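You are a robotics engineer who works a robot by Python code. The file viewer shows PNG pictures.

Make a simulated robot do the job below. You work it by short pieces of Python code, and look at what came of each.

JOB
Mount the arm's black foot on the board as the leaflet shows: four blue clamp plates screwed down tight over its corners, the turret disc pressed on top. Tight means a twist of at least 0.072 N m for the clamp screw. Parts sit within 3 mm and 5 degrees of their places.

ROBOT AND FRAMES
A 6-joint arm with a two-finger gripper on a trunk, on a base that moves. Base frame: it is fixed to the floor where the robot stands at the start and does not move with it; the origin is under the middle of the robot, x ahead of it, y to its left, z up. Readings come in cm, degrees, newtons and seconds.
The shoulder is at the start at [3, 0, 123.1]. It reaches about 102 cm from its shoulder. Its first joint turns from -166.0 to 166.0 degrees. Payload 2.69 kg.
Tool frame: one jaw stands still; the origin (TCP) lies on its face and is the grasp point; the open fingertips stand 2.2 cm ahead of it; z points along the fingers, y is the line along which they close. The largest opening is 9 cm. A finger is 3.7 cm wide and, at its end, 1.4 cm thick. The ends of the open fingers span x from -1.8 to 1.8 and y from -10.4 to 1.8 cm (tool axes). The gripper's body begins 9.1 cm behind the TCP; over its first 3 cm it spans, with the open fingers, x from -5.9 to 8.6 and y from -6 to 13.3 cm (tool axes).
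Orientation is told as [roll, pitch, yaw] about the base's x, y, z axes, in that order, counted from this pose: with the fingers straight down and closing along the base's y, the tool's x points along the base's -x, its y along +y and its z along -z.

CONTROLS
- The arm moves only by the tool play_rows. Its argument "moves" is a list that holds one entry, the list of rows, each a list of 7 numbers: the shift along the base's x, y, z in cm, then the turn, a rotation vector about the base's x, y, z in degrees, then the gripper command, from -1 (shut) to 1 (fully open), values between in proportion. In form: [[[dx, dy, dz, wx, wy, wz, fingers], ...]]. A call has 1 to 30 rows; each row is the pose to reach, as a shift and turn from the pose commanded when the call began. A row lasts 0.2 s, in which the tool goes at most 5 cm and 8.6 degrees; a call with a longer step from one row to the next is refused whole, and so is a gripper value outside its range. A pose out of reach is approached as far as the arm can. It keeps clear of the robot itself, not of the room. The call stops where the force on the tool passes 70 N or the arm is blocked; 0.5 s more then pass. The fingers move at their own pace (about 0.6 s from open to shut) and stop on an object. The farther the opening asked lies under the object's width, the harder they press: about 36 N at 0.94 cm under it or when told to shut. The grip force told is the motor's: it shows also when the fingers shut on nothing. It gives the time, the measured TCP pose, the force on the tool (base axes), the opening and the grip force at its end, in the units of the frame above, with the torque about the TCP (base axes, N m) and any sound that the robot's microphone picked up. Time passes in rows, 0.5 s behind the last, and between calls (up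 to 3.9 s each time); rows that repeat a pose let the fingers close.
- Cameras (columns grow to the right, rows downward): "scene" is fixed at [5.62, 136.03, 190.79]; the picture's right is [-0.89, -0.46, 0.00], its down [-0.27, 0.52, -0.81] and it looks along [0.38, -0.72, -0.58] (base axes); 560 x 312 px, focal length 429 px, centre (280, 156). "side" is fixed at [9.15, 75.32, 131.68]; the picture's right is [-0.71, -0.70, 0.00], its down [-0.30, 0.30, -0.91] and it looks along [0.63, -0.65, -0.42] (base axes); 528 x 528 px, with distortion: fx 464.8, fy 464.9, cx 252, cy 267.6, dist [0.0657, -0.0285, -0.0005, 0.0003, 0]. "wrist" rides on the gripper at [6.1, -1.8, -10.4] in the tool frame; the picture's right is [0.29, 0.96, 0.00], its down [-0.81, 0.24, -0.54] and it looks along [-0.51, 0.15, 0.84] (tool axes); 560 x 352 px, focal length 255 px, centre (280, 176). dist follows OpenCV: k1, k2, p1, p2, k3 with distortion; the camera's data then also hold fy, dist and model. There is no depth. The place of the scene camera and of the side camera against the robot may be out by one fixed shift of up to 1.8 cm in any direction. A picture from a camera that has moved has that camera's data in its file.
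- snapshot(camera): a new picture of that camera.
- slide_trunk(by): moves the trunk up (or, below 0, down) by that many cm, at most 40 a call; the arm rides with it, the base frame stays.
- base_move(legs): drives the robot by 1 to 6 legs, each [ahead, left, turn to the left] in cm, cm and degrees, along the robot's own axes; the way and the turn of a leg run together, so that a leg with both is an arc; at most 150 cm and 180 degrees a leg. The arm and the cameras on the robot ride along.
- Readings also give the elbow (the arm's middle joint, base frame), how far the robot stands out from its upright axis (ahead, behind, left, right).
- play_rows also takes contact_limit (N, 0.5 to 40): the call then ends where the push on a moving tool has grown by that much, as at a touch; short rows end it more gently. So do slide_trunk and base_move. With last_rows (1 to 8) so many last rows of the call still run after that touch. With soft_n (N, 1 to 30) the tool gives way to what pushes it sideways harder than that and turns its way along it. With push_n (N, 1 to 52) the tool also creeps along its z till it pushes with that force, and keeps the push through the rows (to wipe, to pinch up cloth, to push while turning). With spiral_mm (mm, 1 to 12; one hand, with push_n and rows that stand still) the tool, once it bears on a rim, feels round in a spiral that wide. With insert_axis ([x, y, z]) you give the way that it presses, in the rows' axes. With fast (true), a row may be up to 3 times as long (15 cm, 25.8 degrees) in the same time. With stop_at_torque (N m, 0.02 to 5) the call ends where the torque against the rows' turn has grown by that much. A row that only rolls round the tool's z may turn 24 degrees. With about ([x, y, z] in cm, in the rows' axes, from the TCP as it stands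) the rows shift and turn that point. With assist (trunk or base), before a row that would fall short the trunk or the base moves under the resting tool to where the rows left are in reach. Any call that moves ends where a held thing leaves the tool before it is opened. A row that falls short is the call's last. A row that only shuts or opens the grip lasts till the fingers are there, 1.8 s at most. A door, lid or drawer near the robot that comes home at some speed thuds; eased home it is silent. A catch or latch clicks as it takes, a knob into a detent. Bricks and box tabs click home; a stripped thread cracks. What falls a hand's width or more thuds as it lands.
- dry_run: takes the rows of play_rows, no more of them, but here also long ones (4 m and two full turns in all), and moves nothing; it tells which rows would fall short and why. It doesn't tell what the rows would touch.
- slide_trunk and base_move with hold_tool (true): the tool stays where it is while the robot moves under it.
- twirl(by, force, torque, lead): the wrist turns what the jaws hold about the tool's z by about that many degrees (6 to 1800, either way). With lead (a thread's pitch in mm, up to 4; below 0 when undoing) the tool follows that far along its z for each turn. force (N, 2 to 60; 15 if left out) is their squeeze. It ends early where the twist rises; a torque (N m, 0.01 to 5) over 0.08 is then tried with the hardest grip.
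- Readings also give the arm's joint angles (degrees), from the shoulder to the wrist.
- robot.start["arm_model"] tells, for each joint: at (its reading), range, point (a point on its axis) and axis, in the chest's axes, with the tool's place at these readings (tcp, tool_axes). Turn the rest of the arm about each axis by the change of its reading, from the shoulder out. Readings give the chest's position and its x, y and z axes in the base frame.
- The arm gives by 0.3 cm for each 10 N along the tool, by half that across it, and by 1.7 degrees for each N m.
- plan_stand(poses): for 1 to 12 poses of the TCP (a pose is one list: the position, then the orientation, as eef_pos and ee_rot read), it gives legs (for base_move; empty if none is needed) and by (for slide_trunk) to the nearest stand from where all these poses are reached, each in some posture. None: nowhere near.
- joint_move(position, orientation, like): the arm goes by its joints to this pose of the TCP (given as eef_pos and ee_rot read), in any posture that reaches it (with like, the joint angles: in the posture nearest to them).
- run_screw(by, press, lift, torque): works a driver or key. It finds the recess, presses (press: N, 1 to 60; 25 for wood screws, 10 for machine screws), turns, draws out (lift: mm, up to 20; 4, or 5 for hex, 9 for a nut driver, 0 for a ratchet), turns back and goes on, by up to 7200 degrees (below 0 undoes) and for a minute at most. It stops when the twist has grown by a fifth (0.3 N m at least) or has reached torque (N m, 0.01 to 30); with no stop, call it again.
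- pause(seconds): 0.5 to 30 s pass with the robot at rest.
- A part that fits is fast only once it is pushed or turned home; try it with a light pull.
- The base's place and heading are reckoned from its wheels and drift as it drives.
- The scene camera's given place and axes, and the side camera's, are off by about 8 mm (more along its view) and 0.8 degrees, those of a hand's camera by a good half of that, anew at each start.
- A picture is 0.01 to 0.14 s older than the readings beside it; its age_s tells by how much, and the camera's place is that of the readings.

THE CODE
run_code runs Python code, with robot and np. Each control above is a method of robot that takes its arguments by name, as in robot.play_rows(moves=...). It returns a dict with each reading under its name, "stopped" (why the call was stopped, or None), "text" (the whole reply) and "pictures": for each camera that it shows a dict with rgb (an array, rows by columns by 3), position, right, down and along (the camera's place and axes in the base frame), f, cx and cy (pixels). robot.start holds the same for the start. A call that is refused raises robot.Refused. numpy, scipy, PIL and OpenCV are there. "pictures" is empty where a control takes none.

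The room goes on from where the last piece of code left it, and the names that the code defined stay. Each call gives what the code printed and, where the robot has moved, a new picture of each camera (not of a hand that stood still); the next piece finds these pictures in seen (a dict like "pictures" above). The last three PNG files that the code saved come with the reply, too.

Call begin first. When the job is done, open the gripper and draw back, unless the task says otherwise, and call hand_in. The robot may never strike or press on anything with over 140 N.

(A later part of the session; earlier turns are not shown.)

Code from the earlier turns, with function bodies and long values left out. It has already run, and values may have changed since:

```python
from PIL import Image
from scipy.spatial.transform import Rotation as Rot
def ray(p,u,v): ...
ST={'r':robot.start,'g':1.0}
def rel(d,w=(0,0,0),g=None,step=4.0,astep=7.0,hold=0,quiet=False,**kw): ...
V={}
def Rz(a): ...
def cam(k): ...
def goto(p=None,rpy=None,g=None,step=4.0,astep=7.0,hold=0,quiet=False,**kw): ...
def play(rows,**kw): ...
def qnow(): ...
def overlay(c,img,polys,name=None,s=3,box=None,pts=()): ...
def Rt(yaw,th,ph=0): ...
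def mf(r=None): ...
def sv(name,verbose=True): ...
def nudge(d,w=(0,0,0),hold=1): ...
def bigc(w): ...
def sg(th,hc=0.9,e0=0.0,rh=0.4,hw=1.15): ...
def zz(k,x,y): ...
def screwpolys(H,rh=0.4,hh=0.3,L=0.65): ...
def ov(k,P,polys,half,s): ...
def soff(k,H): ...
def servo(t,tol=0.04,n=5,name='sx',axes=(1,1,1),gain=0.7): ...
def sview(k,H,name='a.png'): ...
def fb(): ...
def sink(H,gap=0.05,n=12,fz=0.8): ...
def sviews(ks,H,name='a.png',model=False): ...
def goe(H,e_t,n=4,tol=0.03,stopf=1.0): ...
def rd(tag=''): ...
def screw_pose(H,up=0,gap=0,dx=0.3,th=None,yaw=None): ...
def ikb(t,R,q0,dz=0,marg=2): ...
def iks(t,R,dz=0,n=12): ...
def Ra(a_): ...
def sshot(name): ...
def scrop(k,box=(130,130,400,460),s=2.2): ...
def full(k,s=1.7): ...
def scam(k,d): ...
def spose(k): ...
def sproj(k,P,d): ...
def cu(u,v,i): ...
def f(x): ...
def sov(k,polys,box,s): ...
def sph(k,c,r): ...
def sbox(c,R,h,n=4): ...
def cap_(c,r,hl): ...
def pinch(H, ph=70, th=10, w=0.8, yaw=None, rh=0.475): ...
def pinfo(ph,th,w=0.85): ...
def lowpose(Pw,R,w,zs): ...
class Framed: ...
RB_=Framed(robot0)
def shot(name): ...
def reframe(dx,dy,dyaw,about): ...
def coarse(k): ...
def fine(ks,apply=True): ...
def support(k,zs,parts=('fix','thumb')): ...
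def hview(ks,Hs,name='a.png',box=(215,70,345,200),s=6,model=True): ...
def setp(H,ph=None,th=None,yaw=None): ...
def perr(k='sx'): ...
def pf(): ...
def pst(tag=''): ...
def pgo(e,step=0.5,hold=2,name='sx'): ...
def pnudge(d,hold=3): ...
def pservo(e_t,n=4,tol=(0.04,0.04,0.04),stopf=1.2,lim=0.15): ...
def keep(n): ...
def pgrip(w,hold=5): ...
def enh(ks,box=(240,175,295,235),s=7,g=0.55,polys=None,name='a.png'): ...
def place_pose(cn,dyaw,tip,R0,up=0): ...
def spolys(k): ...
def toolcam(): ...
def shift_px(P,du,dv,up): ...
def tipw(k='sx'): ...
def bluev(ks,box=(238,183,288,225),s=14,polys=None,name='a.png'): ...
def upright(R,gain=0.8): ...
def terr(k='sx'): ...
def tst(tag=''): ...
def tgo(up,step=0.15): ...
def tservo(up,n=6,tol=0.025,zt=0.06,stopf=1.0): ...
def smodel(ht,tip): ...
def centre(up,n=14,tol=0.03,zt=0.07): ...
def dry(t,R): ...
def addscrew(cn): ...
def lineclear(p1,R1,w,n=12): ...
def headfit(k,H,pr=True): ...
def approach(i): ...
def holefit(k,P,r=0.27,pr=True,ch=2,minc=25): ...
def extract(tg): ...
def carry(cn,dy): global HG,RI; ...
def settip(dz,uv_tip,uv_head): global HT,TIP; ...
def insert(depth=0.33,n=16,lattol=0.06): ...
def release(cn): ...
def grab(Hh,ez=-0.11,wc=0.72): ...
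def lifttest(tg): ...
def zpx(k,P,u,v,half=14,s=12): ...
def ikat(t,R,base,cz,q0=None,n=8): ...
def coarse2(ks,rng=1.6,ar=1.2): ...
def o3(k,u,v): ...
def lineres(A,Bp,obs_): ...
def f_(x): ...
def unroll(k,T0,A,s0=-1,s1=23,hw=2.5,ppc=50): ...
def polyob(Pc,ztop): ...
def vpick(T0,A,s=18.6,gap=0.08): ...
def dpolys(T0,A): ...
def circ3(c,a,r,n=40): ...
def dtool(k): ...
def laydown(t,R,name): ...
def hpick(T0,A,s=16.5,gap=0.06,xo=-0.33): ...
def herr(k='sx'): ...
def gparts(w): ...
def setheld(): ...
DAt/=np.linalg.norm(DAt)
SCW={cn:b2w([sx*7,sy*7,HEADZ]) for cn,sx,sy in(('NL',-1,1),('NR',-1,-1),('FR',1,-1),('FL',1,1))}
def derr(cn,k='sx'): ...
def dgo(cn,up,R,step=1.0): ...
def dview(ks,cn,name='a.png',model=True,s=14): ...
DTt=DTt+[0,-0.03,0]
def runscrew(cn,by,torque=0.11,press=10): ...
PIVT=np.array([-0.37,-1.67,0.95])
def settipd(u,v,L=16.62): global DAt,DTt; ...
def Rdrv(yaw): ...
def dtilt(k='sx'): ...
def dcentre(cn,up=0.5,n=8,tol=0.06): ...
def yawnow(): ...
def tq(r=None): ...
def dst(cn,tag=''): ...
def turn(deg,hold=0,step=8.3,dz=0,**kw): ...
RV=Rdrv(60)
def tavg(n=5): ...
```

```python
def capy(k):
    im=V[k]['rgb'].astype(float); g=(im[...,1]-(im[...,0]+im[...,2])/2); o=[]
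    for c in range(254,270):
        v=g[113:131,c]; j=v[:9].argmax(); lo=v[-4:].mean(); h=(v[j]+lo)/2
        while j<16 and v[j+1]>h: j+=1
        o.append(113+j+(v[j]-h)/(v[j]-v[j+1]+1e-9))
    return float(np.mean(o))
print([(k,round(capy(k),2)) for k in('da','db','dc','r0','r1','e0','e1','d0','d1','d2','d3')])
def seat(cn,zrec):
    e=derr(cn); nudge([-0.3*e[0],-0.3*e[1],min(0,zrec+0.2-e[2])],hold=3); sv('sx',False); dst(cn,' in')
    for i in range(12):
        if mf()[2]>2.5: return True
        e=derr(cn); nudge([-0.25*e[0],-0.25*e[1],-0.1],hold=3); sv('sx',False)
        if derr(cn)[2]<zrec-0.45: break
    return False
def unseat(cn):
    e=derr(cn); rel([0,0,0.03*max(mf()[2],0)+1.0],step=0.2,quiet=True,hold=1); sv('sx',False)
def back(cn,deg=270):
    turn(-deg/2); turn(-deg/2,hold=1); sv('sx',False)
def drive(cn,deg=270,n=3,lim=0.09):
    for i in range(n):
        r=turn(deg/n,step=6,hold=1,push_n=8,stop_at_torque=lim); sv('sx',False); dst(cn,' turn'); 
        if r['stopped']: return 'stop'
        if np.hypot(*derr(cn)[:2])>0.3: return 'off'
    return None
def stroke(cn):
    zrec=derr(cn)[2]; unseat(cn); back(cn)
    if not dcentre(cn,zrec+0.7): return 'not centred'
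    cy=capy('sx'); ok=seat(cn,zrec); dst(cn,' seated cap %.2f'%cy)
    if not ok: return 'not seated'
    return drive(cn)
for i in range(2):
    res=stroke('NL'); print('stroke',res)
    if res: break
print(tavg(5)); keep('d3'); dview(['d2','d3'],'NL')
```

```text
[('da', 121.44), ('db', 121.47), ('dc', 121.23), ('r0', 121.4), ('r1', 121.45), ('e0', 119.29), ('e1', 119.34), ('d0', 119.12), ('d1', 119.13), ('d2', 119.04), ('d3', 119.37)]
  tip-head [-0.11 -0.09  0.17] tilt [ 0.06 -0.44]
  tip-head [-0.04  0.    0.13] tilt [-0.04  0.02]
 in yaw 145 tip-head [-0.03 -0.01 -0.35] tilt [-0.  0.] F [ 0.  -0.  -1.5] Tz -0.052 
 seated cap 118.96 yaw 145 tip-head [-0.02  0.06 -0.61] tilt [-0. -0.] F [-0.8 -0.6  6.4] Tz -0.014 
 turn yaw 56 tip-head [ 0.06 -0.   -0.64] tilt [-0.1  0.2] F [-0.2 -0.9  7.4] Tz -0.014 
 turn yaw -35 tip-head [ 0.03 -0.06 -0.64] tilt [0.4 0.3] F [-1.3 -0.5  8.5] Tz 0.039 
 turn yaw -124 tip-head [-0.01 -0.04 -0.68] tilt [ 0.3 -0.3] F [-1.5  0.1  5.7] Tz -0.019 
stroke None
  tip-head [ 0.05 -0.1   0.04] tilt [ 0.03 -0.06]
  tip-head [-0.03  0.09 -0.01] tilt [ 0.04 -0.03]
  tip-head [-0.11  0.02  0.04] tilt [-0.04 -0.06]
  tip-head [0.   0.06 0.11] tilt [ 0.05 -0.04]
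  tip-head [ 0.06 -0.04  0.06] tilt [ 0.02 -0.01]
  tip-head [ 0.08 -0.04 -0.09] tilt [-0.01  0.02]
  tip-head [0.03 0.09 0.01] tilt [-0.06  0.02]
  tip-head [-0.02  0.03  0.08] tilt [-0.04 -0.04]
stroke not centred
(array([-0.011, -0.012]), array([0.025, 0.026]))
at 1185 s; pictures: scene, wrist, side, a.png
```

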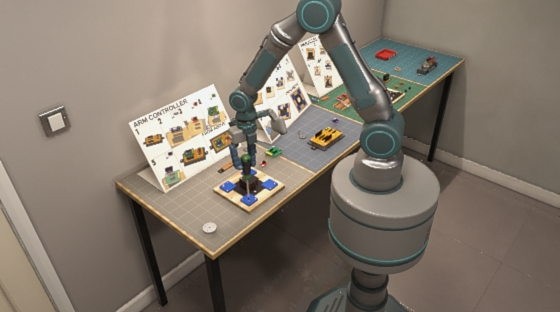

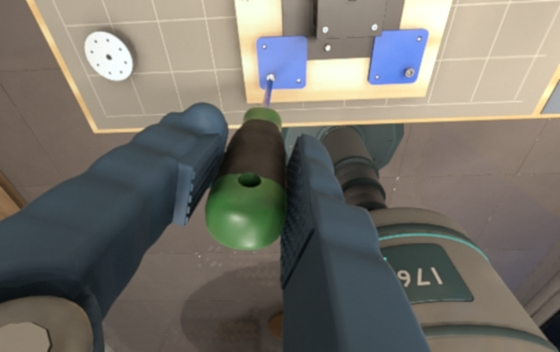

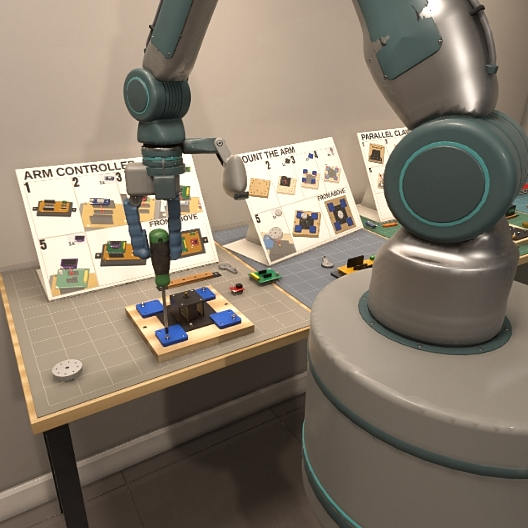

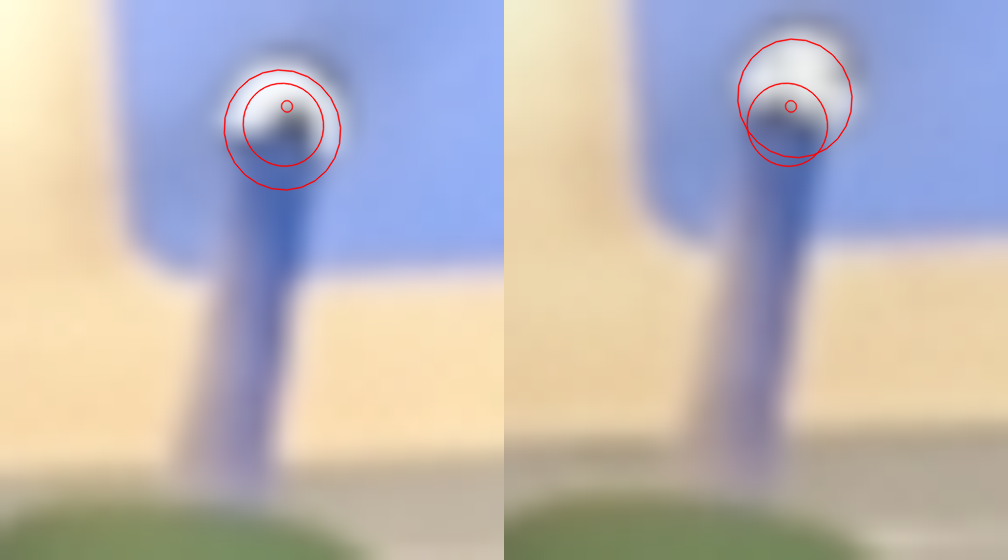

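```python
def dcentre(cn,up=0.5,n=10,tol=0.09):
    for i in range(n+1):
        e=derr(cn)-[0,0,up]; a=np.cross(V['sx']['Rt']@DAt,[0,0,1.])*57.3
        if np.hypot(*e[:2])<tol and abs(e[2])<0.2 and abs(a).max()<0.7: return True
        if i==n: break
        a=0.6*a if abs(a).max()>0.35 else 0*a
        nudge(-0.6*e-np.cross(np.radians(a),ST['cR']@DTt),a,hold=2); sv('sx',False)
    print('centre failed',e,a); return False
ok=seat('NL',-0.68); dst('NL','seated'); res=drive('NL') if ok else 'not seated'; print(res)
for i in range(2):
    if res: break
    res=stroke('NL'); print('stroke',res)
print(ST['r']['text'][-300:]); print(tavg(6)); keep('d3'); dview(['d2','d3'],'NL')
```

```text
in yaw 145 tip-head [-0.01  0.02 -0.58] tilt [0.6 0.2] F [-0.5 -0.3 -0.2] Tz 0.012 
seated yaw 145 tip-head [-0.01  0.   -0.67] tilt [ 0.5 -0.3] F [-1.4  0.4  3.2] Tz -0.030 
 turn yaw 55 tip-head [-0.05 -0.09 -0.7 ] tilt [ 0.  -0.2] F [-1.9  0.8  6.4] Tz 0.007 
 turn yaw -35 tip-head [-0.05 -0.02 -0.7 ] tilt [-0.5 -0.3] F [-0.7  0.6  5.6] Tz 0.003 
 turn yaw -124 tip-head [ 0.    0.05 -0.73] tilt [-0.1  0.6] F [ 0.5 -1.2  5.2] Tz -0.007 
None
 in yaw 145 tip-head [-0.01  0.02 -0.6 ] tilt [ 0.2 -0.3] F [ 0.  -0.1 -0.8] Tz 0.023 
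 seated cap 118.99 yaw 145 tip-head [ 0.02  0.   -0.73] tilt [ 0.1 -0.2] F [1. 0. 3.] Tz -0.023 
 turn yaw 55 tip-head [-0.05 -0.09 -0.75] tilt [-0.1  0.2] F [ 0.7 -2.1  6.1] Tz -0.010 
 turn yaw -34 tip-head [-0.08  0.02 -0.76] tilt [ 0.2 -0.1] F [1.  1.5 5.8] Tz -0.026 
 turn yaw -125 tip-head [-0.09 -0.07 -0.8 ] tilt [0.1 0.3] F [ 0.7 -1.1  7.3] Tz 0.005 
stroke None
 in yaw 145 tip-head [-0.01  0.06 -0.58] tilt [ 0.3 -0.4] F [-0.2  0.6 -0. ] Tz 0.033 
 seated cap 118.48 yaw 145 tip-head [-0.06  0.08 -0.79] tilt [ 0.5 -0.5] F [-1.1  1.4  2.9] Tz -0.028 
 turn yaw 55 tip-head [-0.06 -0.11 -0.82] tilt [-0.6  0.2] F [ 1.2 -0.6  6.7] Tz -0.027 
 turn yaw -35 tip-head [-0.06 -0.03 -0.82] tilt [-0.   0.4] F [-1.2 -0.8  6.1] Tz -0.034 
 turn yaw -117 tip-head [-0.03  0.01 -0.84] tilt [0.7 0.4] F [0.  0.8 0.6] Tz 0.035 stopped in row 15: the torque grew by the amount asked; the commanded pose is now the measured one
stroke stop
]
robot x, y, heading: [24.7, 24.5, 0.2]
stands out: [61.7, 27.0, 27.0, 27.0]
chest position: [24.94, 24.41, 119.22]
chest axes: [[1.0, 0.0026, -0.0029], [-0.0026, 1.0, -0.0006], [0.0029, 0.0006, 1.0]]
stopped in row 15: the torque grew by the amount asked; the commanded pose is now the measured one
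(array([0.031, 0.02 ]), array([0.019, 0.015]))
at 1253 s; pictures: scene, wrist, side, a.png
```

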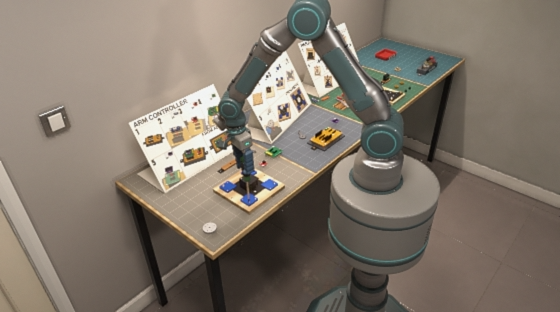

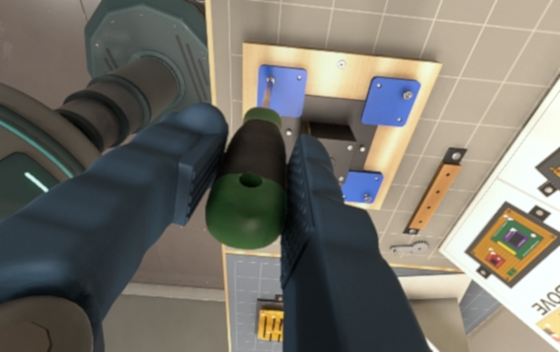

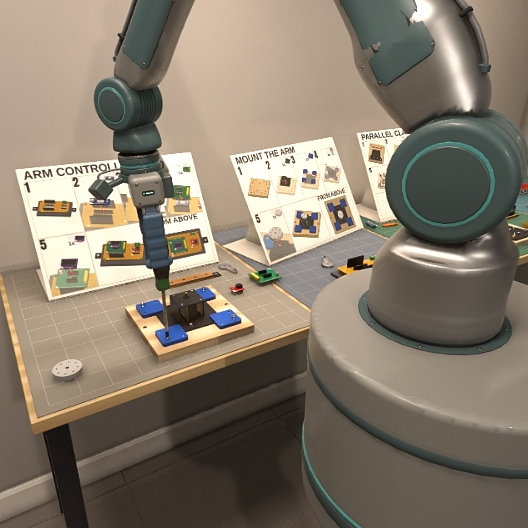

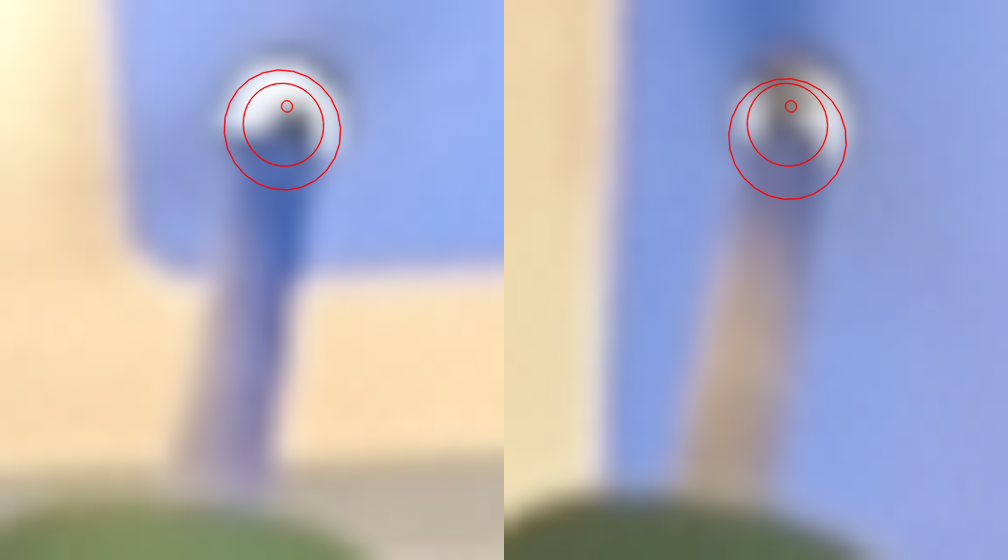

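```python
def press(cn,F=9,n=8):
    for i in range(n):
        f=mf()[2]+0.7
        if f>F-1.2: break
        nudge([0,0,-min(0.15,0.028*(F-f))],hold=3)
    sv('sx',False); dst(cn,'pressed')
def tighten(cn,target=0.11,maxdeg=24,step=2.0):
    tot=0; log=[]
    m,s=tavg(6); print('  start',m,s)
    while tot<maxdeg:
        turn(step,hold=3); tot+=step; m,s=tavg(6); log.append(m[0]); print('  +%.1f deg T %.3f (raw %.3f, sd %.3f) F'%(tot,m[0],m[1],s[0]),mf().round(1),'q6',qnow()[6])
        if m[0]>target: break
    sv('sx',False); dst(cn,'end'); return log
press('NL'); log=tighten('NL'); print(ST['r']['text'][-200:])
```

```text
pressed yaw -117 tip-head [-0.02  0.01 -0.83] tilt [0.7 0.3] F [0.4 0.2 8.6] Tz 0.079 
  start [0.028 0.027] [0.026 0.027]
  +2.0 deg T 0.062 (raw 0.062, sd 0.006) F [-0.1 -0.4  8.5] q6 135.5
  +4.0 deg T 0.030 (raw 0.023, sd 0.035) F [0.  0.4 9.2] q6 136.9
  +6.0 deg T 0.018 (raw -0.002, sd 0.037) F [0.2 0.8 8.4] q6 139.0
  +8.0 deg T 0.055 (raw 0.055, sd 0.024) F [-0.1  0.6  9. ] q6 140.7
  +10.0 deg T 0.051 (raw 0.048, sd 0.018) F [-0.5  0.6  8.7] q6 142.2
  +12.0 deg T 0.031 (raw 0.030, sd 0.013) F [-0.2  0.3  6. ] q6 144.2
  +14.0 deg T 0.029 (raw 0.033, sd 0.019) F [-0.3  0.3  8.7] q6 146.0
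  +16.0 deg T 0.030 (raw 0.025, sd 0.018) F [-0.7  0.4 10.9] q6 147.0
  +18.0 deg T 0.051 (raw 0.060, sd 0.022) F [-0.4 -0.6 10.8] q6 149.3
  +20.0 deg T 0.056 (raw 0.058, sd 0.028) F [-0.2  0.4  8.5] q6 151.8
  +22.0 deg T 0.089 (raw 0.080, sd 0.019) F [-0.2 -0.1  8.8] q6 152.9
  +24.0 deg T 0.067 (raw 0.070, sd 0.022) F [ 0.  -0.2  8.5] q6 154.5
end yaw -141 tip-head [-0.01 -0.04 -0.83] tilt [ 0.5 -0.2] F [ 0.  -0.2  8.5] Tz 0.062 

robot x, y, heading: [24.7, 24.5, 0.3]
stands out: [59.3, 27.0, 27.0, 27.0]
chest position: [24.87, 24.38, 119.23]
chest axes: [[1.0, 0.0026, -0.0023], [-0.0026, 1.0, -0.0004], [0.0023, 0.0004, 1.0]]
at 1306 s; pictures: scene, wrist, side
```

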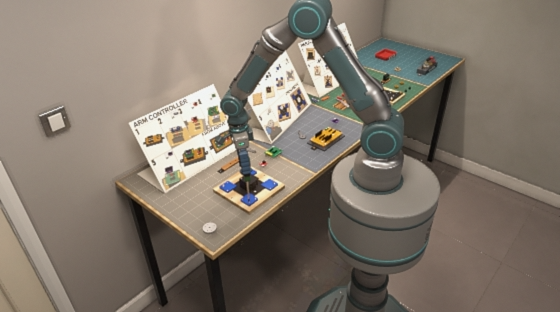

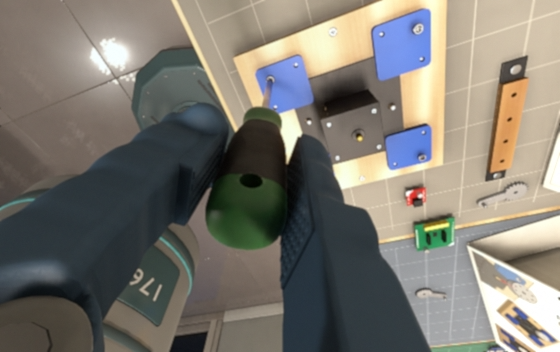

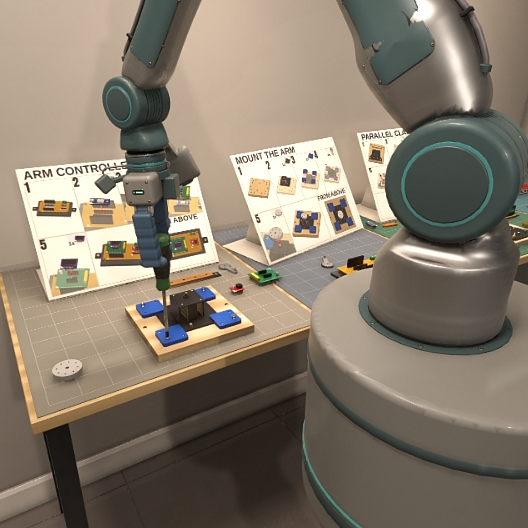

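```python
def reseat(cn,deg=180):
    zrec=derr(cn)[2]; unseat(cn); back(cn,deg)
    assert dcentre(cn,zrec+0.7); b=tavg(8); print('free baseline',b,'cap',round(capy('sx'),2)); assert seat(cn,zrec); press(cn,10); return b[0][0]
b0_=reseat('NL'); log=tighten('NL',0.11+b0_,maxdeg=42,step=3)
```

```text
free baseline (array([0.009, 0.002]), array([0.011, 0.015])) cap 118.65
 in yaw 39 tip-head [ 0.04  0.04 -0.62] tilt [-0.6 -0.1] F [ 0.3  0.4 -0.8] Tz -0.015 
pressed yaw 39 tip-head [ 0.07  0.05 -0.86] tilt [-0.4 -0.1] F [-1.7  0.7 11.7] Tz 0.040 
  start [0.056 0.055] [0.015 0.013]
  +3.0 deg T 0.071 (raw 0.078, sd 0.019) F [-0.7  0.8 10.8] q6 -24.3
  +6.0 deg T 0.079 (raw 0.087, sd 0.024) F [-1.   1.1 11.2] q6 -21.2
  +9.0 deg T 0.078 (raw 0.078, sd 0.013) F [-0.8  1.2 10.1] q6 -16.1
  +12.0 deg T 0.068 (raw 0.075, sd 0.030) F [-0.7  0.9 10.4] q6 -12.9
  +15.0 deg T 0.086 (raw 0.085, sd 0.026) F [-0.6  0.2 10.2] q6 -8.9
  +18.0 deg T 0.104 (raw 0.098, sd 0.033) F [-0.7  0.5 12.2] q6 -4.9
  +21.0 deg T 0.078 (raw 0.075, sd 0.024) F [-0.5  0.1  9.9] q6 -0.8
  +24.0 deg T 0.076 (raw 0.075, sd 0.016) F [ 0.1 -0.1  9.7] q6 1.9
  +27.0 deg T 0.036 (raw 0.038, sd 0.023) F [-0.2 -0.3  9.7] q6 6.1
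  +30.0 deg T 0.063 (raw 0.070, sd 0.041) F [-0.1 -0.4  9.9] q6 9.1
  +33.0 deg T 0.050 (raw 0.058, sd 0.034) F [ 0.  -0.2 10.4] q6 12.4
  +36.0 deg T 0.060 (raw 0.070, sd 0.036) F [ 0.3 -0.4  9.4] q6 17.2
  +39.0 deg T 0.064 (raw 0.058, sd 0.032) F [-0.1  0.4 12.8] q6 20.3
  +42.0 deg T 0.040 (raw 0.040, sd 0.050) F [ 0.  -0.1 13. ] q6 22.6
end yaw -3 tip-head [ 0.3  -0.08 -0.87] tilt [-0.5  0.3] F [ 0.  -0.1 13. ] Tz 0.099
at 1385 s; pictures: scene, wrist, side
```

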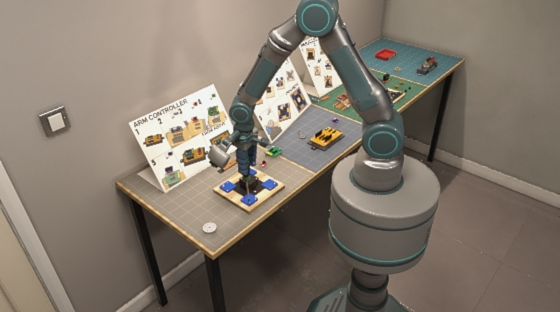

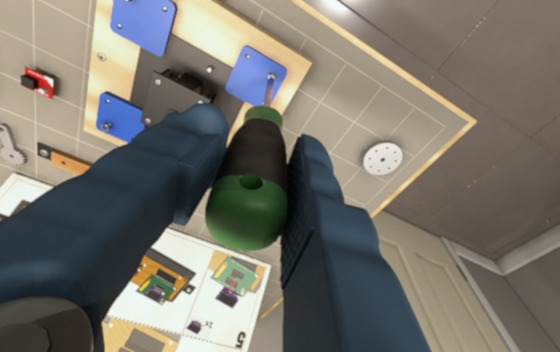

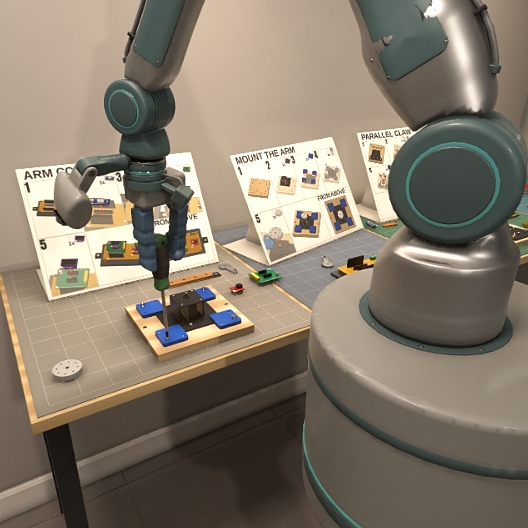

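```python
SOUND=[]
KNOWN=('time_s','eef_pos','ee_rot','wrist_force','ft_torque','grip_width','grip_force','joint angles','elbow','trunk travel','robot x','stands out','chest','joints allow','mean force','stopped','turned')
_fix=Framed.fix
def fix2(s,r):
    for l in r.get('text','').split('\n'):
        if 'eef_pos' in r and l and not l.startswith(KNOWN): SOUND.append((r.get('time_s'),l)); print('  ** ',l)
    return _fix(s,r)
Framed.fix=fix2
def tipupdate(cn,gain=0.6):
    global DTt,DAt
    e=derr(cn)*[1,1,0]; DTt=DTt-gain*V['sx']['Rt'].T@e; DAt=(PIVT-DTt)/np.linalg.norm(PIVT-DTt); setheld()
print(capy('sx')); tipupdate('NL',0.9); print(DTt)
def probeT(cn,lim,deg=12,step=1.0,F=11):
    turn(-2.5,hold=1); press(cn,F); b=tavg(3)[0][0]; q6=qnow()[6]; y0=yawnow()
    r=turn(deg,step=step,hold=1,stop_at_torque=lim); T1=tq(); sv('sx',False)
    print('lim',lim,'start T %.3f'%b,'turned %.1f'%((y0-yawnow()+180)%360-180),'T at end %.3f'%T1,'depth %.2f'%derr(cn)[2],'STOP' if r['stopped'] else 'no stop'); return bool(r['stopped'])
for lim in (0.09,0.11):
    if not probeT('NL',lim): break
```

```text
118.2204589680448
[ 0.875 -1.541 17.523]
pressed yaw -1 tip-head [ 0.05 -0.01 -0.87] tilt [0.2 0.5] F [-0.7 -0.9 12.5] Tz 0.016 
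lim 0.09 start T 0.027 turned -0.0 T at end 0.113 depth -0.87 STOP
pressed yaw 2 tip-head [ 0.13 -0.04 -0.86] tilt [0.2 0.4] F [-0.7  0.5 11.9] Tz 0.054 
lim 0.11 start T 0.052 turned 1.2 T at end 0.066 depth -0.87 STOP
at 1394 s; pictures: scene, wrist, side
```

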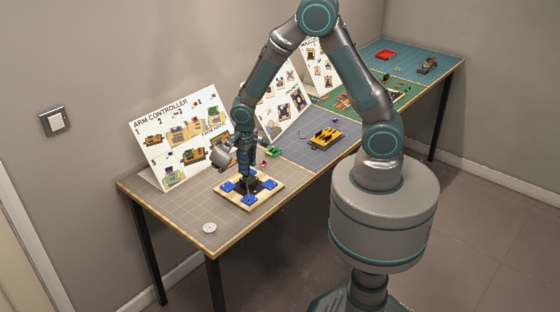

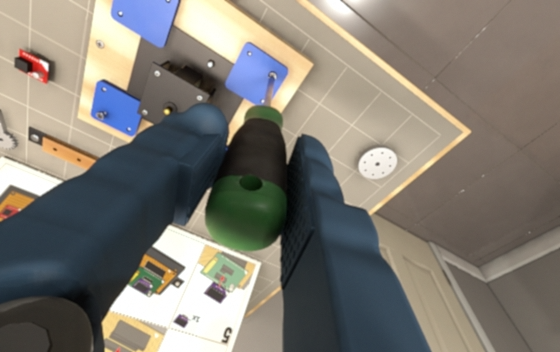

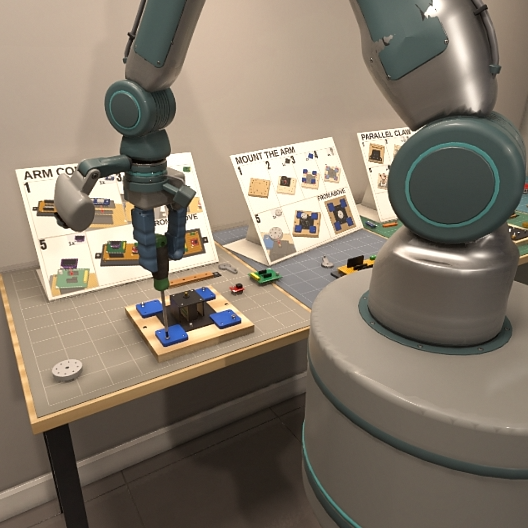

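```python
def realign(cn,extra=0.0):
    for i in range(10):
        lean=np.degrees(np.arctan2(DTt[0]-PIVT[0],DTt[2]-PIVT[2]))
        if lean<0.2-extra: break
        a=ST['cR'][:,1]*min(1.0,max(lean+extra,0.5)); rr=ST['cR']@PIVT; Q=Rot.from_rotvec(a,degrees=True).as_matrix()
        nudge(rr-Q@rr,a,hold=3); sv('sx',False); tipupdate(cn,1.0); print('lean %.1f'%np.degrees(np.arctan2(DTt[0]-PIVT[0],DTt[2]-PIVT[2])),'tip',DTt.round(2),'F tool',(ST['cR'].T@mf()).round(1),'cap %.2f'%capy('sx'),'depth %.2f'%derr(cn)[2])
        if abs(ST['cR'][:,0]@mf())>5: break
press('NL',7); realign('NL')
unseat('NL'); keep('e2'); print(capy('e2'),derr('NL')); rel([0,0,3],quiet=True,hold=1); sv('e3',False)
Image.fromarray(np.hstack([overlay(cam(k),V[k]['rgb'],dtool(k),None,5,(195,60,310,260)) for k in('da','e2','e3')])).save('a.png')
```

```text
pressed yaw 0 tip-head [ 0.19 -0.05 -0.87] tilt [-0.1  0.7] F [-0.6 -0.   5.9] Tz 0.090 
lean 4.9 tip [ 1.05 -1.5  17.51] F tool [-1.8 -0.2 -5.7] cap 117.77 depth -0.87
lean 4.3 tip [ 0.88 -1.54 17.52] F tool [-2.  -0.1 -6. ] cap 118.13 depth -0.86
lean 3.3 tip [ 0.58 -1.6  17.53] F tool [-2.4  0.4 -5.5] cap 119.14 depth -0.85
lean 2.4 tip [ 0.31 -1.66 17.54] F tool [-2.2  1.4 -4.9] cap 120.06 depth -0.85
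lean 1.1 tip [-0.04 -1.67 17.54] F tool [-1.9  1.2 -4.7] cap 121.34 depth -0.85
lean -0.1 tip [-0.39 -1.7  17.54] F tool [-2.   1.8 -5.3] cap 122.64 depth -0.84
123.29007287320695 [-0.338 -0.253  0.032]
at 1404 s; pictures: scene, wrist, side, a.png
```

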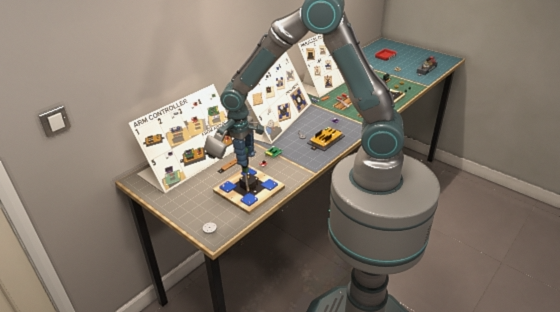

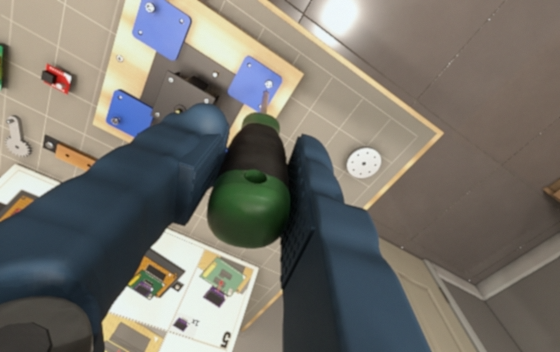

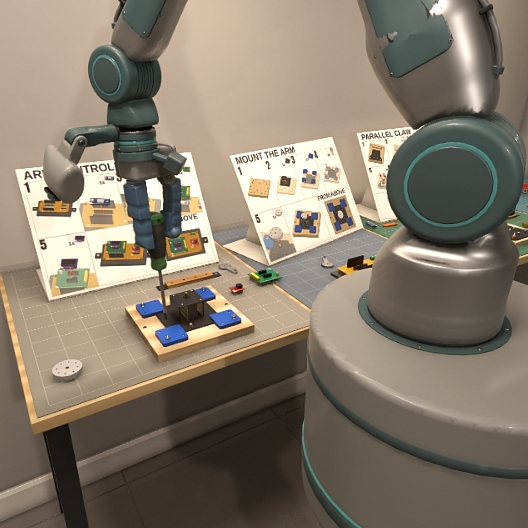

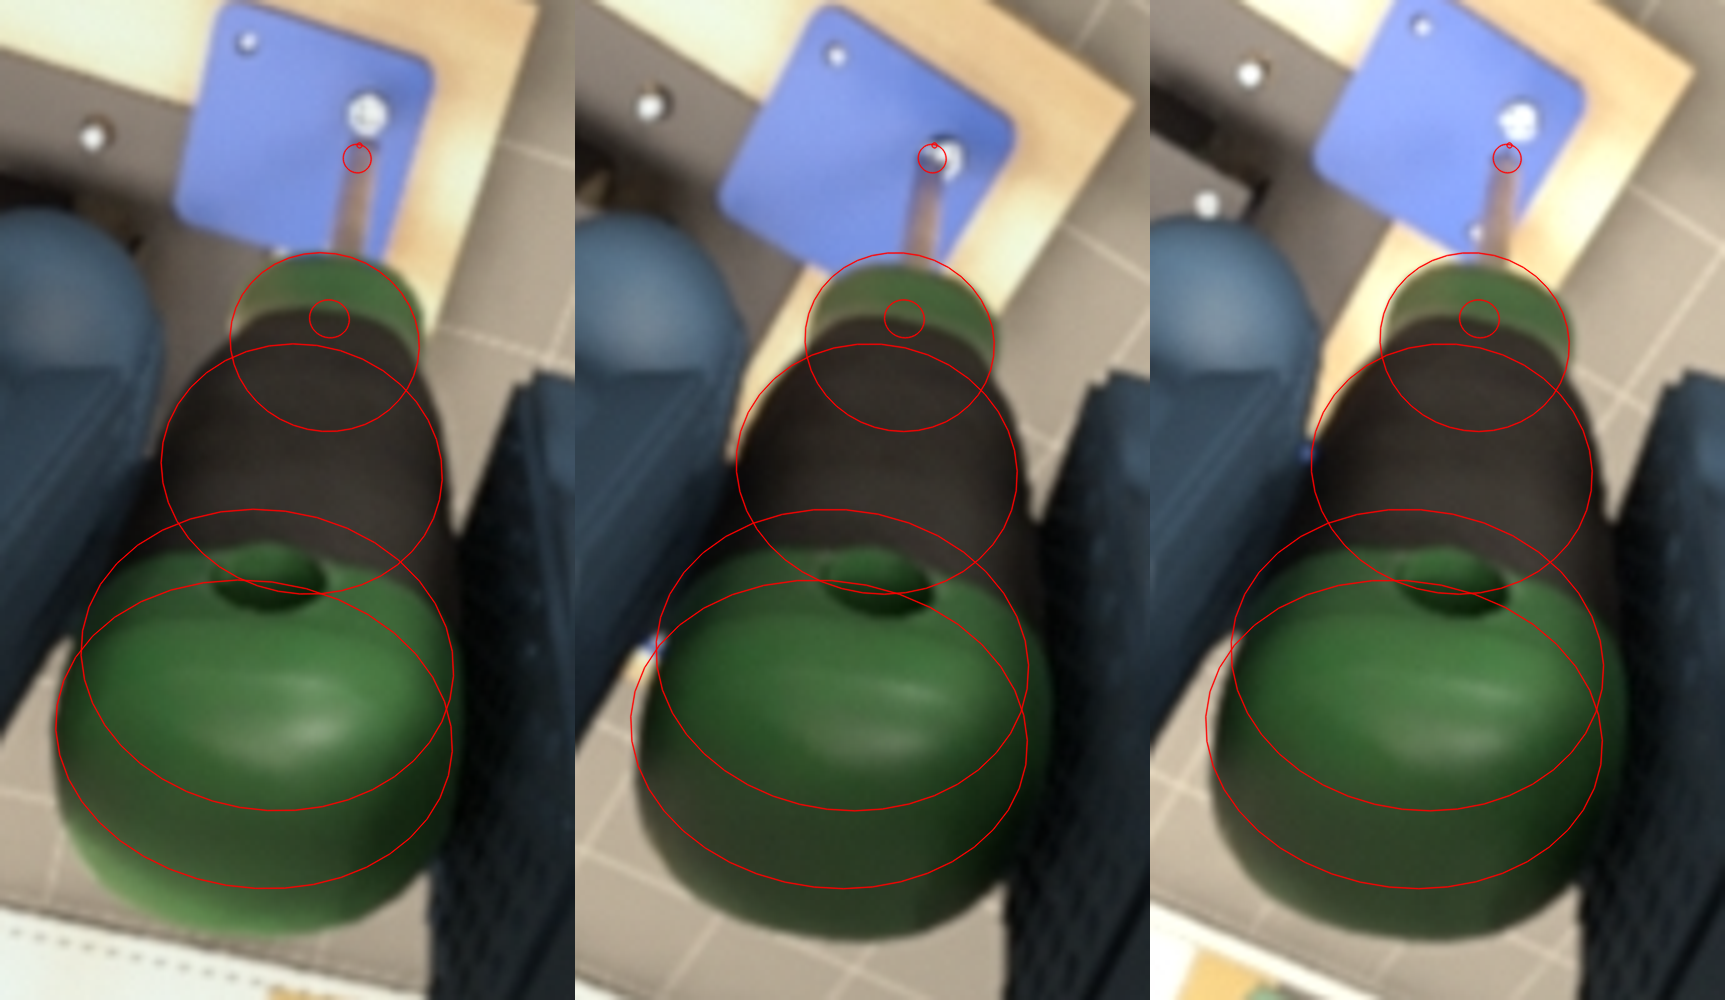

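```python
PIVT=np.array([-0.37,-1.63,0.95]); settipd(266.1,91.3); print(ST['r']['grip_width'])
def start(cn,yaw0):
    rel([0,0,max(0,SCW[cn][2]+7-(ST['cp']+ST['cR']@DTt)[2])],quiet=True)
    R=Rdrv(yawnow()); goto(SCW[cn]+[0,0,7]-R@DTt,R,step=2.5,quiet=True,hold=1)
    d=(qnow()[6]+138); 
    while d>1: s=min(d,200); turn(-s); d-=s
    sv('sx',False); R=Rdrv(yawnow()); dgo(cn,2.0,R,1.5); print(qnow()); assert dcentre(cn,0.9); keep('d0'); assert dcentre(cn,0.3); keep('d1')
    ok=seat(cn,-0.25); dst(cn,'seated'); keep('d2'); return ok
ok=start('FR',0); dview(['d0','d1','d2'],'FR')
if ok: print('slow probe on a free screw:'); probeT('FR',0.09,deg=14); print(drive('FR',258))
```

```text
tip [-0.666 -1.717 17.567] lean [-1.  -0.3]
3.15
tip-head [-0.32  0.15  2.14] tilt [-0.44 -0.14] F [ 0.2 -0.3 -1.3]
[   9.3   30.     0.   107.9   -1.    40.9 -139.3]
 in yaw 131 tip-head [ 0.02 -0.05 -0.08] tilt [0.1 0.1] F [ 0.2  0.  -0.5] Tz -0.017 
seated yaw 131 tip-head [-0.05  0.07 -0.48] tilt [ 0.3 -0.1] F [-1.1  0.3  2.9] Tz 0.024 
slow probe on a free screw:
pressed yaw 134 tip-head [-0.    0.04 -0.48] tilt [ 0. -0.] F [-1.9  0.1 10.7] Tz 0.014 
lim 0.09 start T -0.015 turned 14.0 T at end 0.016 depth -0.49 no stop
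 turn yaw 34 tip-head [ 0.28 -0.08 -0.53] tilt [0.2 0.1] F [-1.3  0.   8.1] Tz 0.005 
 turn yaw -52 tip-head [ 0.01 -0.34 -0.54] tilt [1.2 0.2] F [-1.6 -1.1  6.5] Tz 0.025 
off
at 1436 s; pictures: scene, wrist, side, a.png
```

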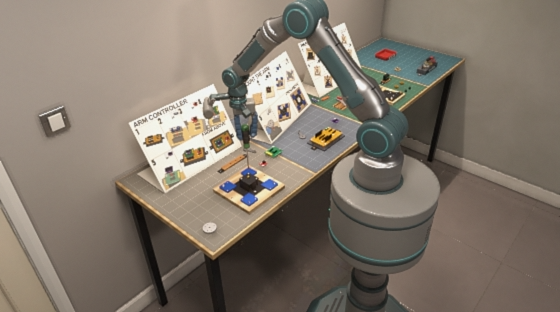

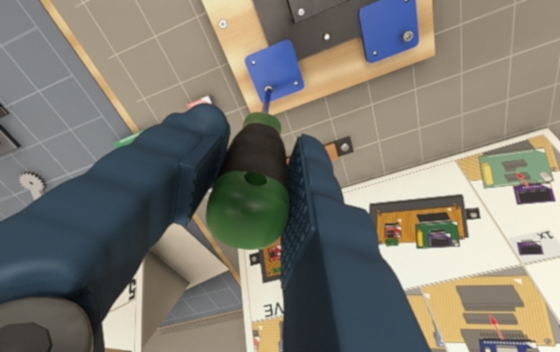

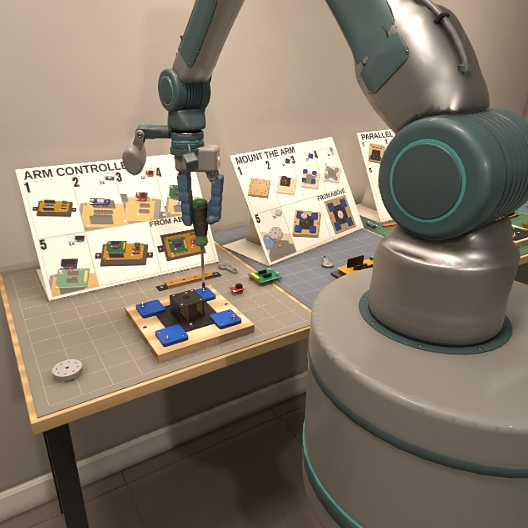

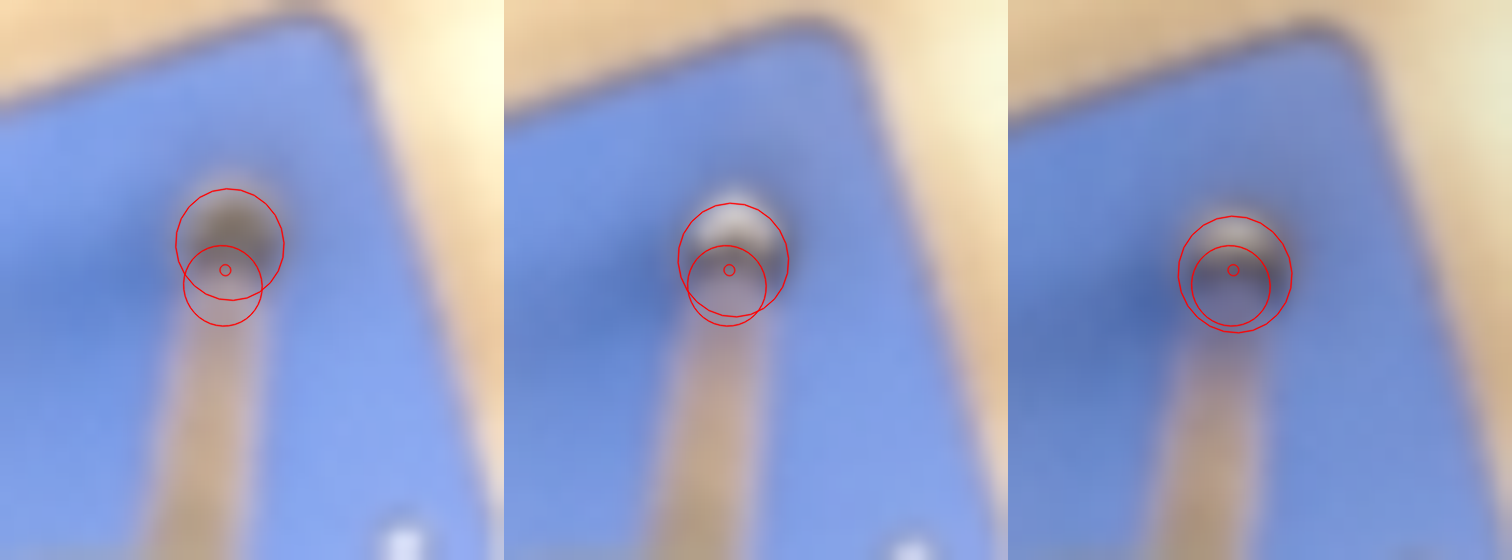

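```python
def trim(cn):
    tipupdate(cn,0.7); f=mf()*[1,1,0]; a=np.cross(V['sx']['Rt']@DAt,[0,0,1.])*57.3; a=0.7*a if abs(a).max()>0.6 else 0*a
    if np.linalg.norm(f)>1.0 or a.any():
        nudge(0.06*f-np.cross(np.radians(a),ST['cR']@DTt),a,hold=1)
def drive(cn,deg=270,n=4,lim=0.09):
    for i in range(n):
        r=turn(deg/n,step=6,hold=1,push_n=7,stop_at_torque=lim); sv('sx',False); dst(cn,' turn')
        if r['stopped']: return 'stop'
        if np.hypot(*derr(cn)[:2])>0.45: return 'off'
        trim(cn)
    return None
def stroke(cn):
    zrec=derr(cn)[2]; unseat(cn); back(cn)
    if not dcentre(cn,zrec+0.7): return 'not centred'
    cy=capy('sx'); ok=seat(cn,zrec); dst(cn,' seated cap %.2f tip %s w %.2f'%(cy,DTt.round(2),ST['r']['grip_width']))
    if not ok or derr(cn)[2]>zrec+0.15: return 'not seated'
    return drive(cn)
trim('FR'); sv('sx',False); dst('FR'); res=drive('FR',86,1)
for i in range(2):
    if res: break
    res=stroke('FR'); print('stroke',res)
keep('d3'); dview(['d2','d3'],'FR')
```

```text
yaw -52 tip-head [ 0.05 -0.12 -0.54] tilt [-0.2  0. ] F [-1.4 -0.7  6.9] Tz 0.011 
 turn yaw -138 tip-head [-0.11 -0.05 -0.57] tilt [-0.   0.1] F [-1.3  1.6  7.1] Tz 0.010 
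 in yaw 132 tip-head [ 0.04 -0.04 -0.37] tilt [0.2 0.4] F [ 0.1  0.4 -0.9] Tz -0.005 
 seated cap 122.98 tip [-0.39 -1.55 17.57] w 3.14 yaw 132 tip-head [-0.02  0.03 -0.56] tilt [0.4 0.2] F [-1.6  0.3  2.5] Tz 0.028 
 turn yaw 64 tip-head [ 0.05 -0.03 -0.59] tilt [ 0.5 -0.2] F [-0.7  0.2  4.3] Tz 0.009 
 turn yaw -3 tip-head [ 0.02 -0.04 -0.6 ] tilt [ 0.1 -0.1] F [-1.   0.3  5.8] Tz -0.004 
 turn yaw -71 tip-head [-0.    0.03 -0.62] tilt [-0.1 -0.3] F [0.3 0.  8.2] Tz 0.028 
 turn yaw -138 tip-head [-0.01  0.01 -0.64] tilt [-0.6 -0.1] F [ 0.2 -1.2  6.1] Tz -0.022 
stroke None
 in yaw 131 tip-head [ 0.06 -0.08 -0.41] tilt [0.2 0.2] F [-0.8 -0.3 -0.9] Tz 0.001 
 seated cap 123.16 tip [-0.4  -1.48 17.57] w 3.14 yaw 131 tip-head [-0.02 -0.01 -0.63] tilt [0.7 0.2] F [-2.6 -0.1  3.2] Tz -0.018 
 turn yaw 64 tip-head [-0.04 -0.09 -0.65] tilt [ 0.7 -0.1] F [-1.4  0.7  5.6] Tz 0.005 
 turn yaw -3 tip-head [ 0.01 -0.04 -0.67] tilt [-0.2  0.3] F [-0.7  2.   7.5] Tz 0.026 
 turn yaw -70 tip-head [-0.    0.   -0.68] tilt [-0.1 -0. ] F [0.3 0.8 5.4] Tz -0.002 
 turn yaw -138 tip-head [ 0.    0.02 -0.69] tilt [ 0.3 -0.2] F [ 0.2 -0.3  7. ] Tz -0.022 
stroke None
at 1497 s; pictures: scene, wrist, side, a.png
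```

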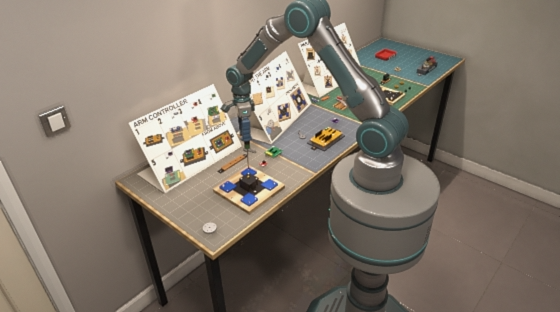

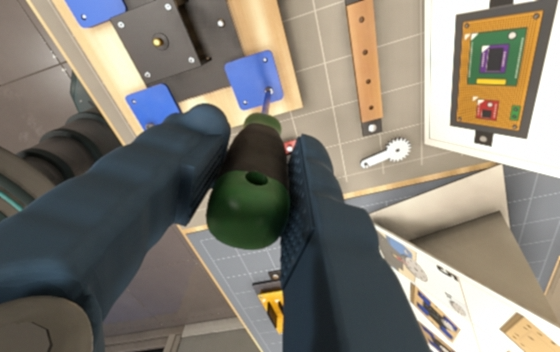

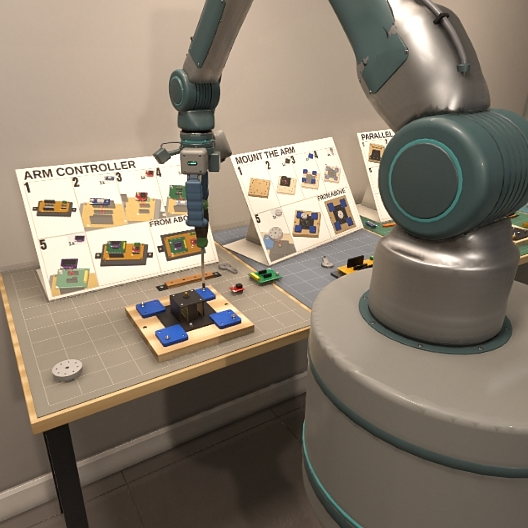

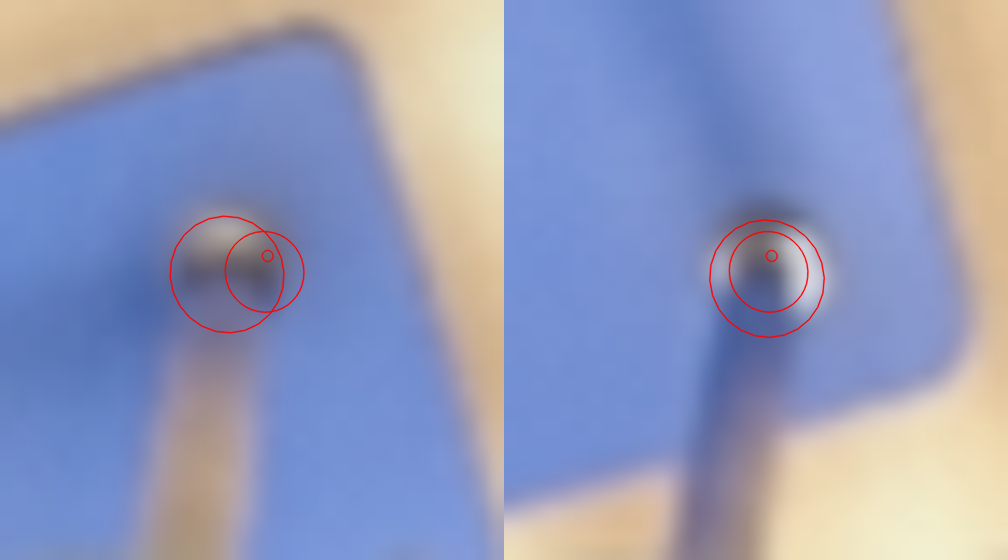

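```python
for i in range(4):
    res=stroke('FR'); print('stroke',res)
    if res: break
print(qnow(),SOUND)
```

```text
in yaw 131 tip-head [ 0.01 -0.06 -0.37] tilt [-0.1 -0.1] F [ 0.1 -0.1 -0.9] Tz 0.003 
 seated cap 123.42 tip [-0.47 -1.44 17.57] w 3.05 yaw 131 tip-head [-0.05 -0.02 -0.68] tilt [-0.1 -0.3] F [-0.8 -0.9  5.3] Tz 0.003 
 turn yaw 64 tip-head [-0.03  0.01 -0.73] tilt [-0.5 -0.2] F [-0.5 -0.2  5.5] Tz -0.005 
 turn yaw -4 tip-head [ 0.04 -0.01 -0.74] tilt [-0.2  0.2] F [-1.4  0.6  5.1] Tz 0.012 
 turn yaw -71 tip-head [ 0.02  0.09 -0.75] tilt [-0.1  0.6] F [-0.2 -1.4  5.8] Tz -0.017 
 turn yaw -139 tip-head [ 0.1   0.05 -0.76] tilt [-0.1 -0.1] F [-0.1 -1.3  6.2] Tz 0.012 
stroke None
 in yaw 131 tip-head [-0.01  0.05 -0.54] tilt [-0.2 -0.3] F [-0.1 -0.2 -1. ] Tz -0.070 
 seated cap 123.89 tip [-0.58 -1.51 17.57] w 3.05 yaw 131 tip-head [-0.01 -0.03 -0.63] tilt [-0.  -0.1] F [-0.5 -1.1  3.5] Tz -0.014 
 turn yaw 64 tip-head [-0.01  0.01 -0.79] tilt [0.4 0.1] F [-1.9  0.   6.6] Tz 0.018 
 turn yaw -3 tip-head [-0.01 -0.   -0.79] tilt [0.1 0.1] F [0.3 0.2 5.8] Tz 0.005 
 turn yaw -71 tip-head [-0.01  0.01 -0.8 ] tilt [-0.2  0. ] F [1.3 0.7 6.1] Tz 0.008 
 turn yaw -138 tip-head [ 0.01  0.02 -0.81] tilt [0.1 0. ] F [-1.3 -1.4  6.8] Tz -0.022 
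stroke None
 in yaw 132 tip-head [ 0.01  0.04 -0.64] tilt [-0.4 -0.1] F [ 0.3 -0.5 -0.5] Tz 0.018 
 seated cap 123.90 tip [-0.6  -1.51 17.57] w 3.05 yaw 132 tip-head [-0.05  0.03 -0.81] tilt [-0.2 -0. ] F [-0.4 -1.3  3. ] Tz -0.048 
 turn yaw 64 tip-head [ 0.04  0.08 -0.86] tilt [0.3 0.1] F [-0.4 -1.3  6.3] Tz 0.022 
 turn yaw -3 tip-head [-0.01  0.   -0.85] tilt [ 0.4 -0.2] F [1.  0.5 6.3] Tz -0.027 
 turn yaw -71 tip-head [-0.   -0.   -0.87] tilt [ 0.3 -0.5] F [-0.2  0.2  6.4] Tz -0.026 
 turn yaw -138 tip-head [-0.03  0.   -0.88] tilt [-0.2 -0.4] F [ 0.6 -0.2  6.3] Tz 0.004 
stroke None
 in yaw 132 tip-head [-0.01  0.07 -0.67] tilt [0.1 0.2] F [ 0.1 -0.2 -1. ] Tz 0.035 
 seated cap 123.62 tip [-0.53 -1.48 17.57] w 3.05 yaw 132 tip-head [-0.05  0.   -0.87] tilt [0.1 0.3] F [-1.2 -0.9  3.6] Tz 0.026 
 turn yaw 64 tip-head [-0.01  0.   -0.91] tilt [0.4 0.1] F [-1.2  0.3  6.1] Tz -0.029 
 turn yaw -3 tip-head [ 0.02 -0.01 -0.91] tilt [ 0.5 -0.3] F [-1.   0.7  8.1] Tz 0.015 
 turn yaw -48 tip-head [ 0.02 -0.   -0.91] tilt [0. 0.] F [ 0.4 -0.1  0.1] Tz 0.013 stopped in row 9: the torque grew by the amount asked; the commanded pose is now the measured one
stroke stop
[  6.4  35.7   0.  103.4  -0.2  41.3  41.6] []
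at 1606 s; pictures: scene, wrist, side
```

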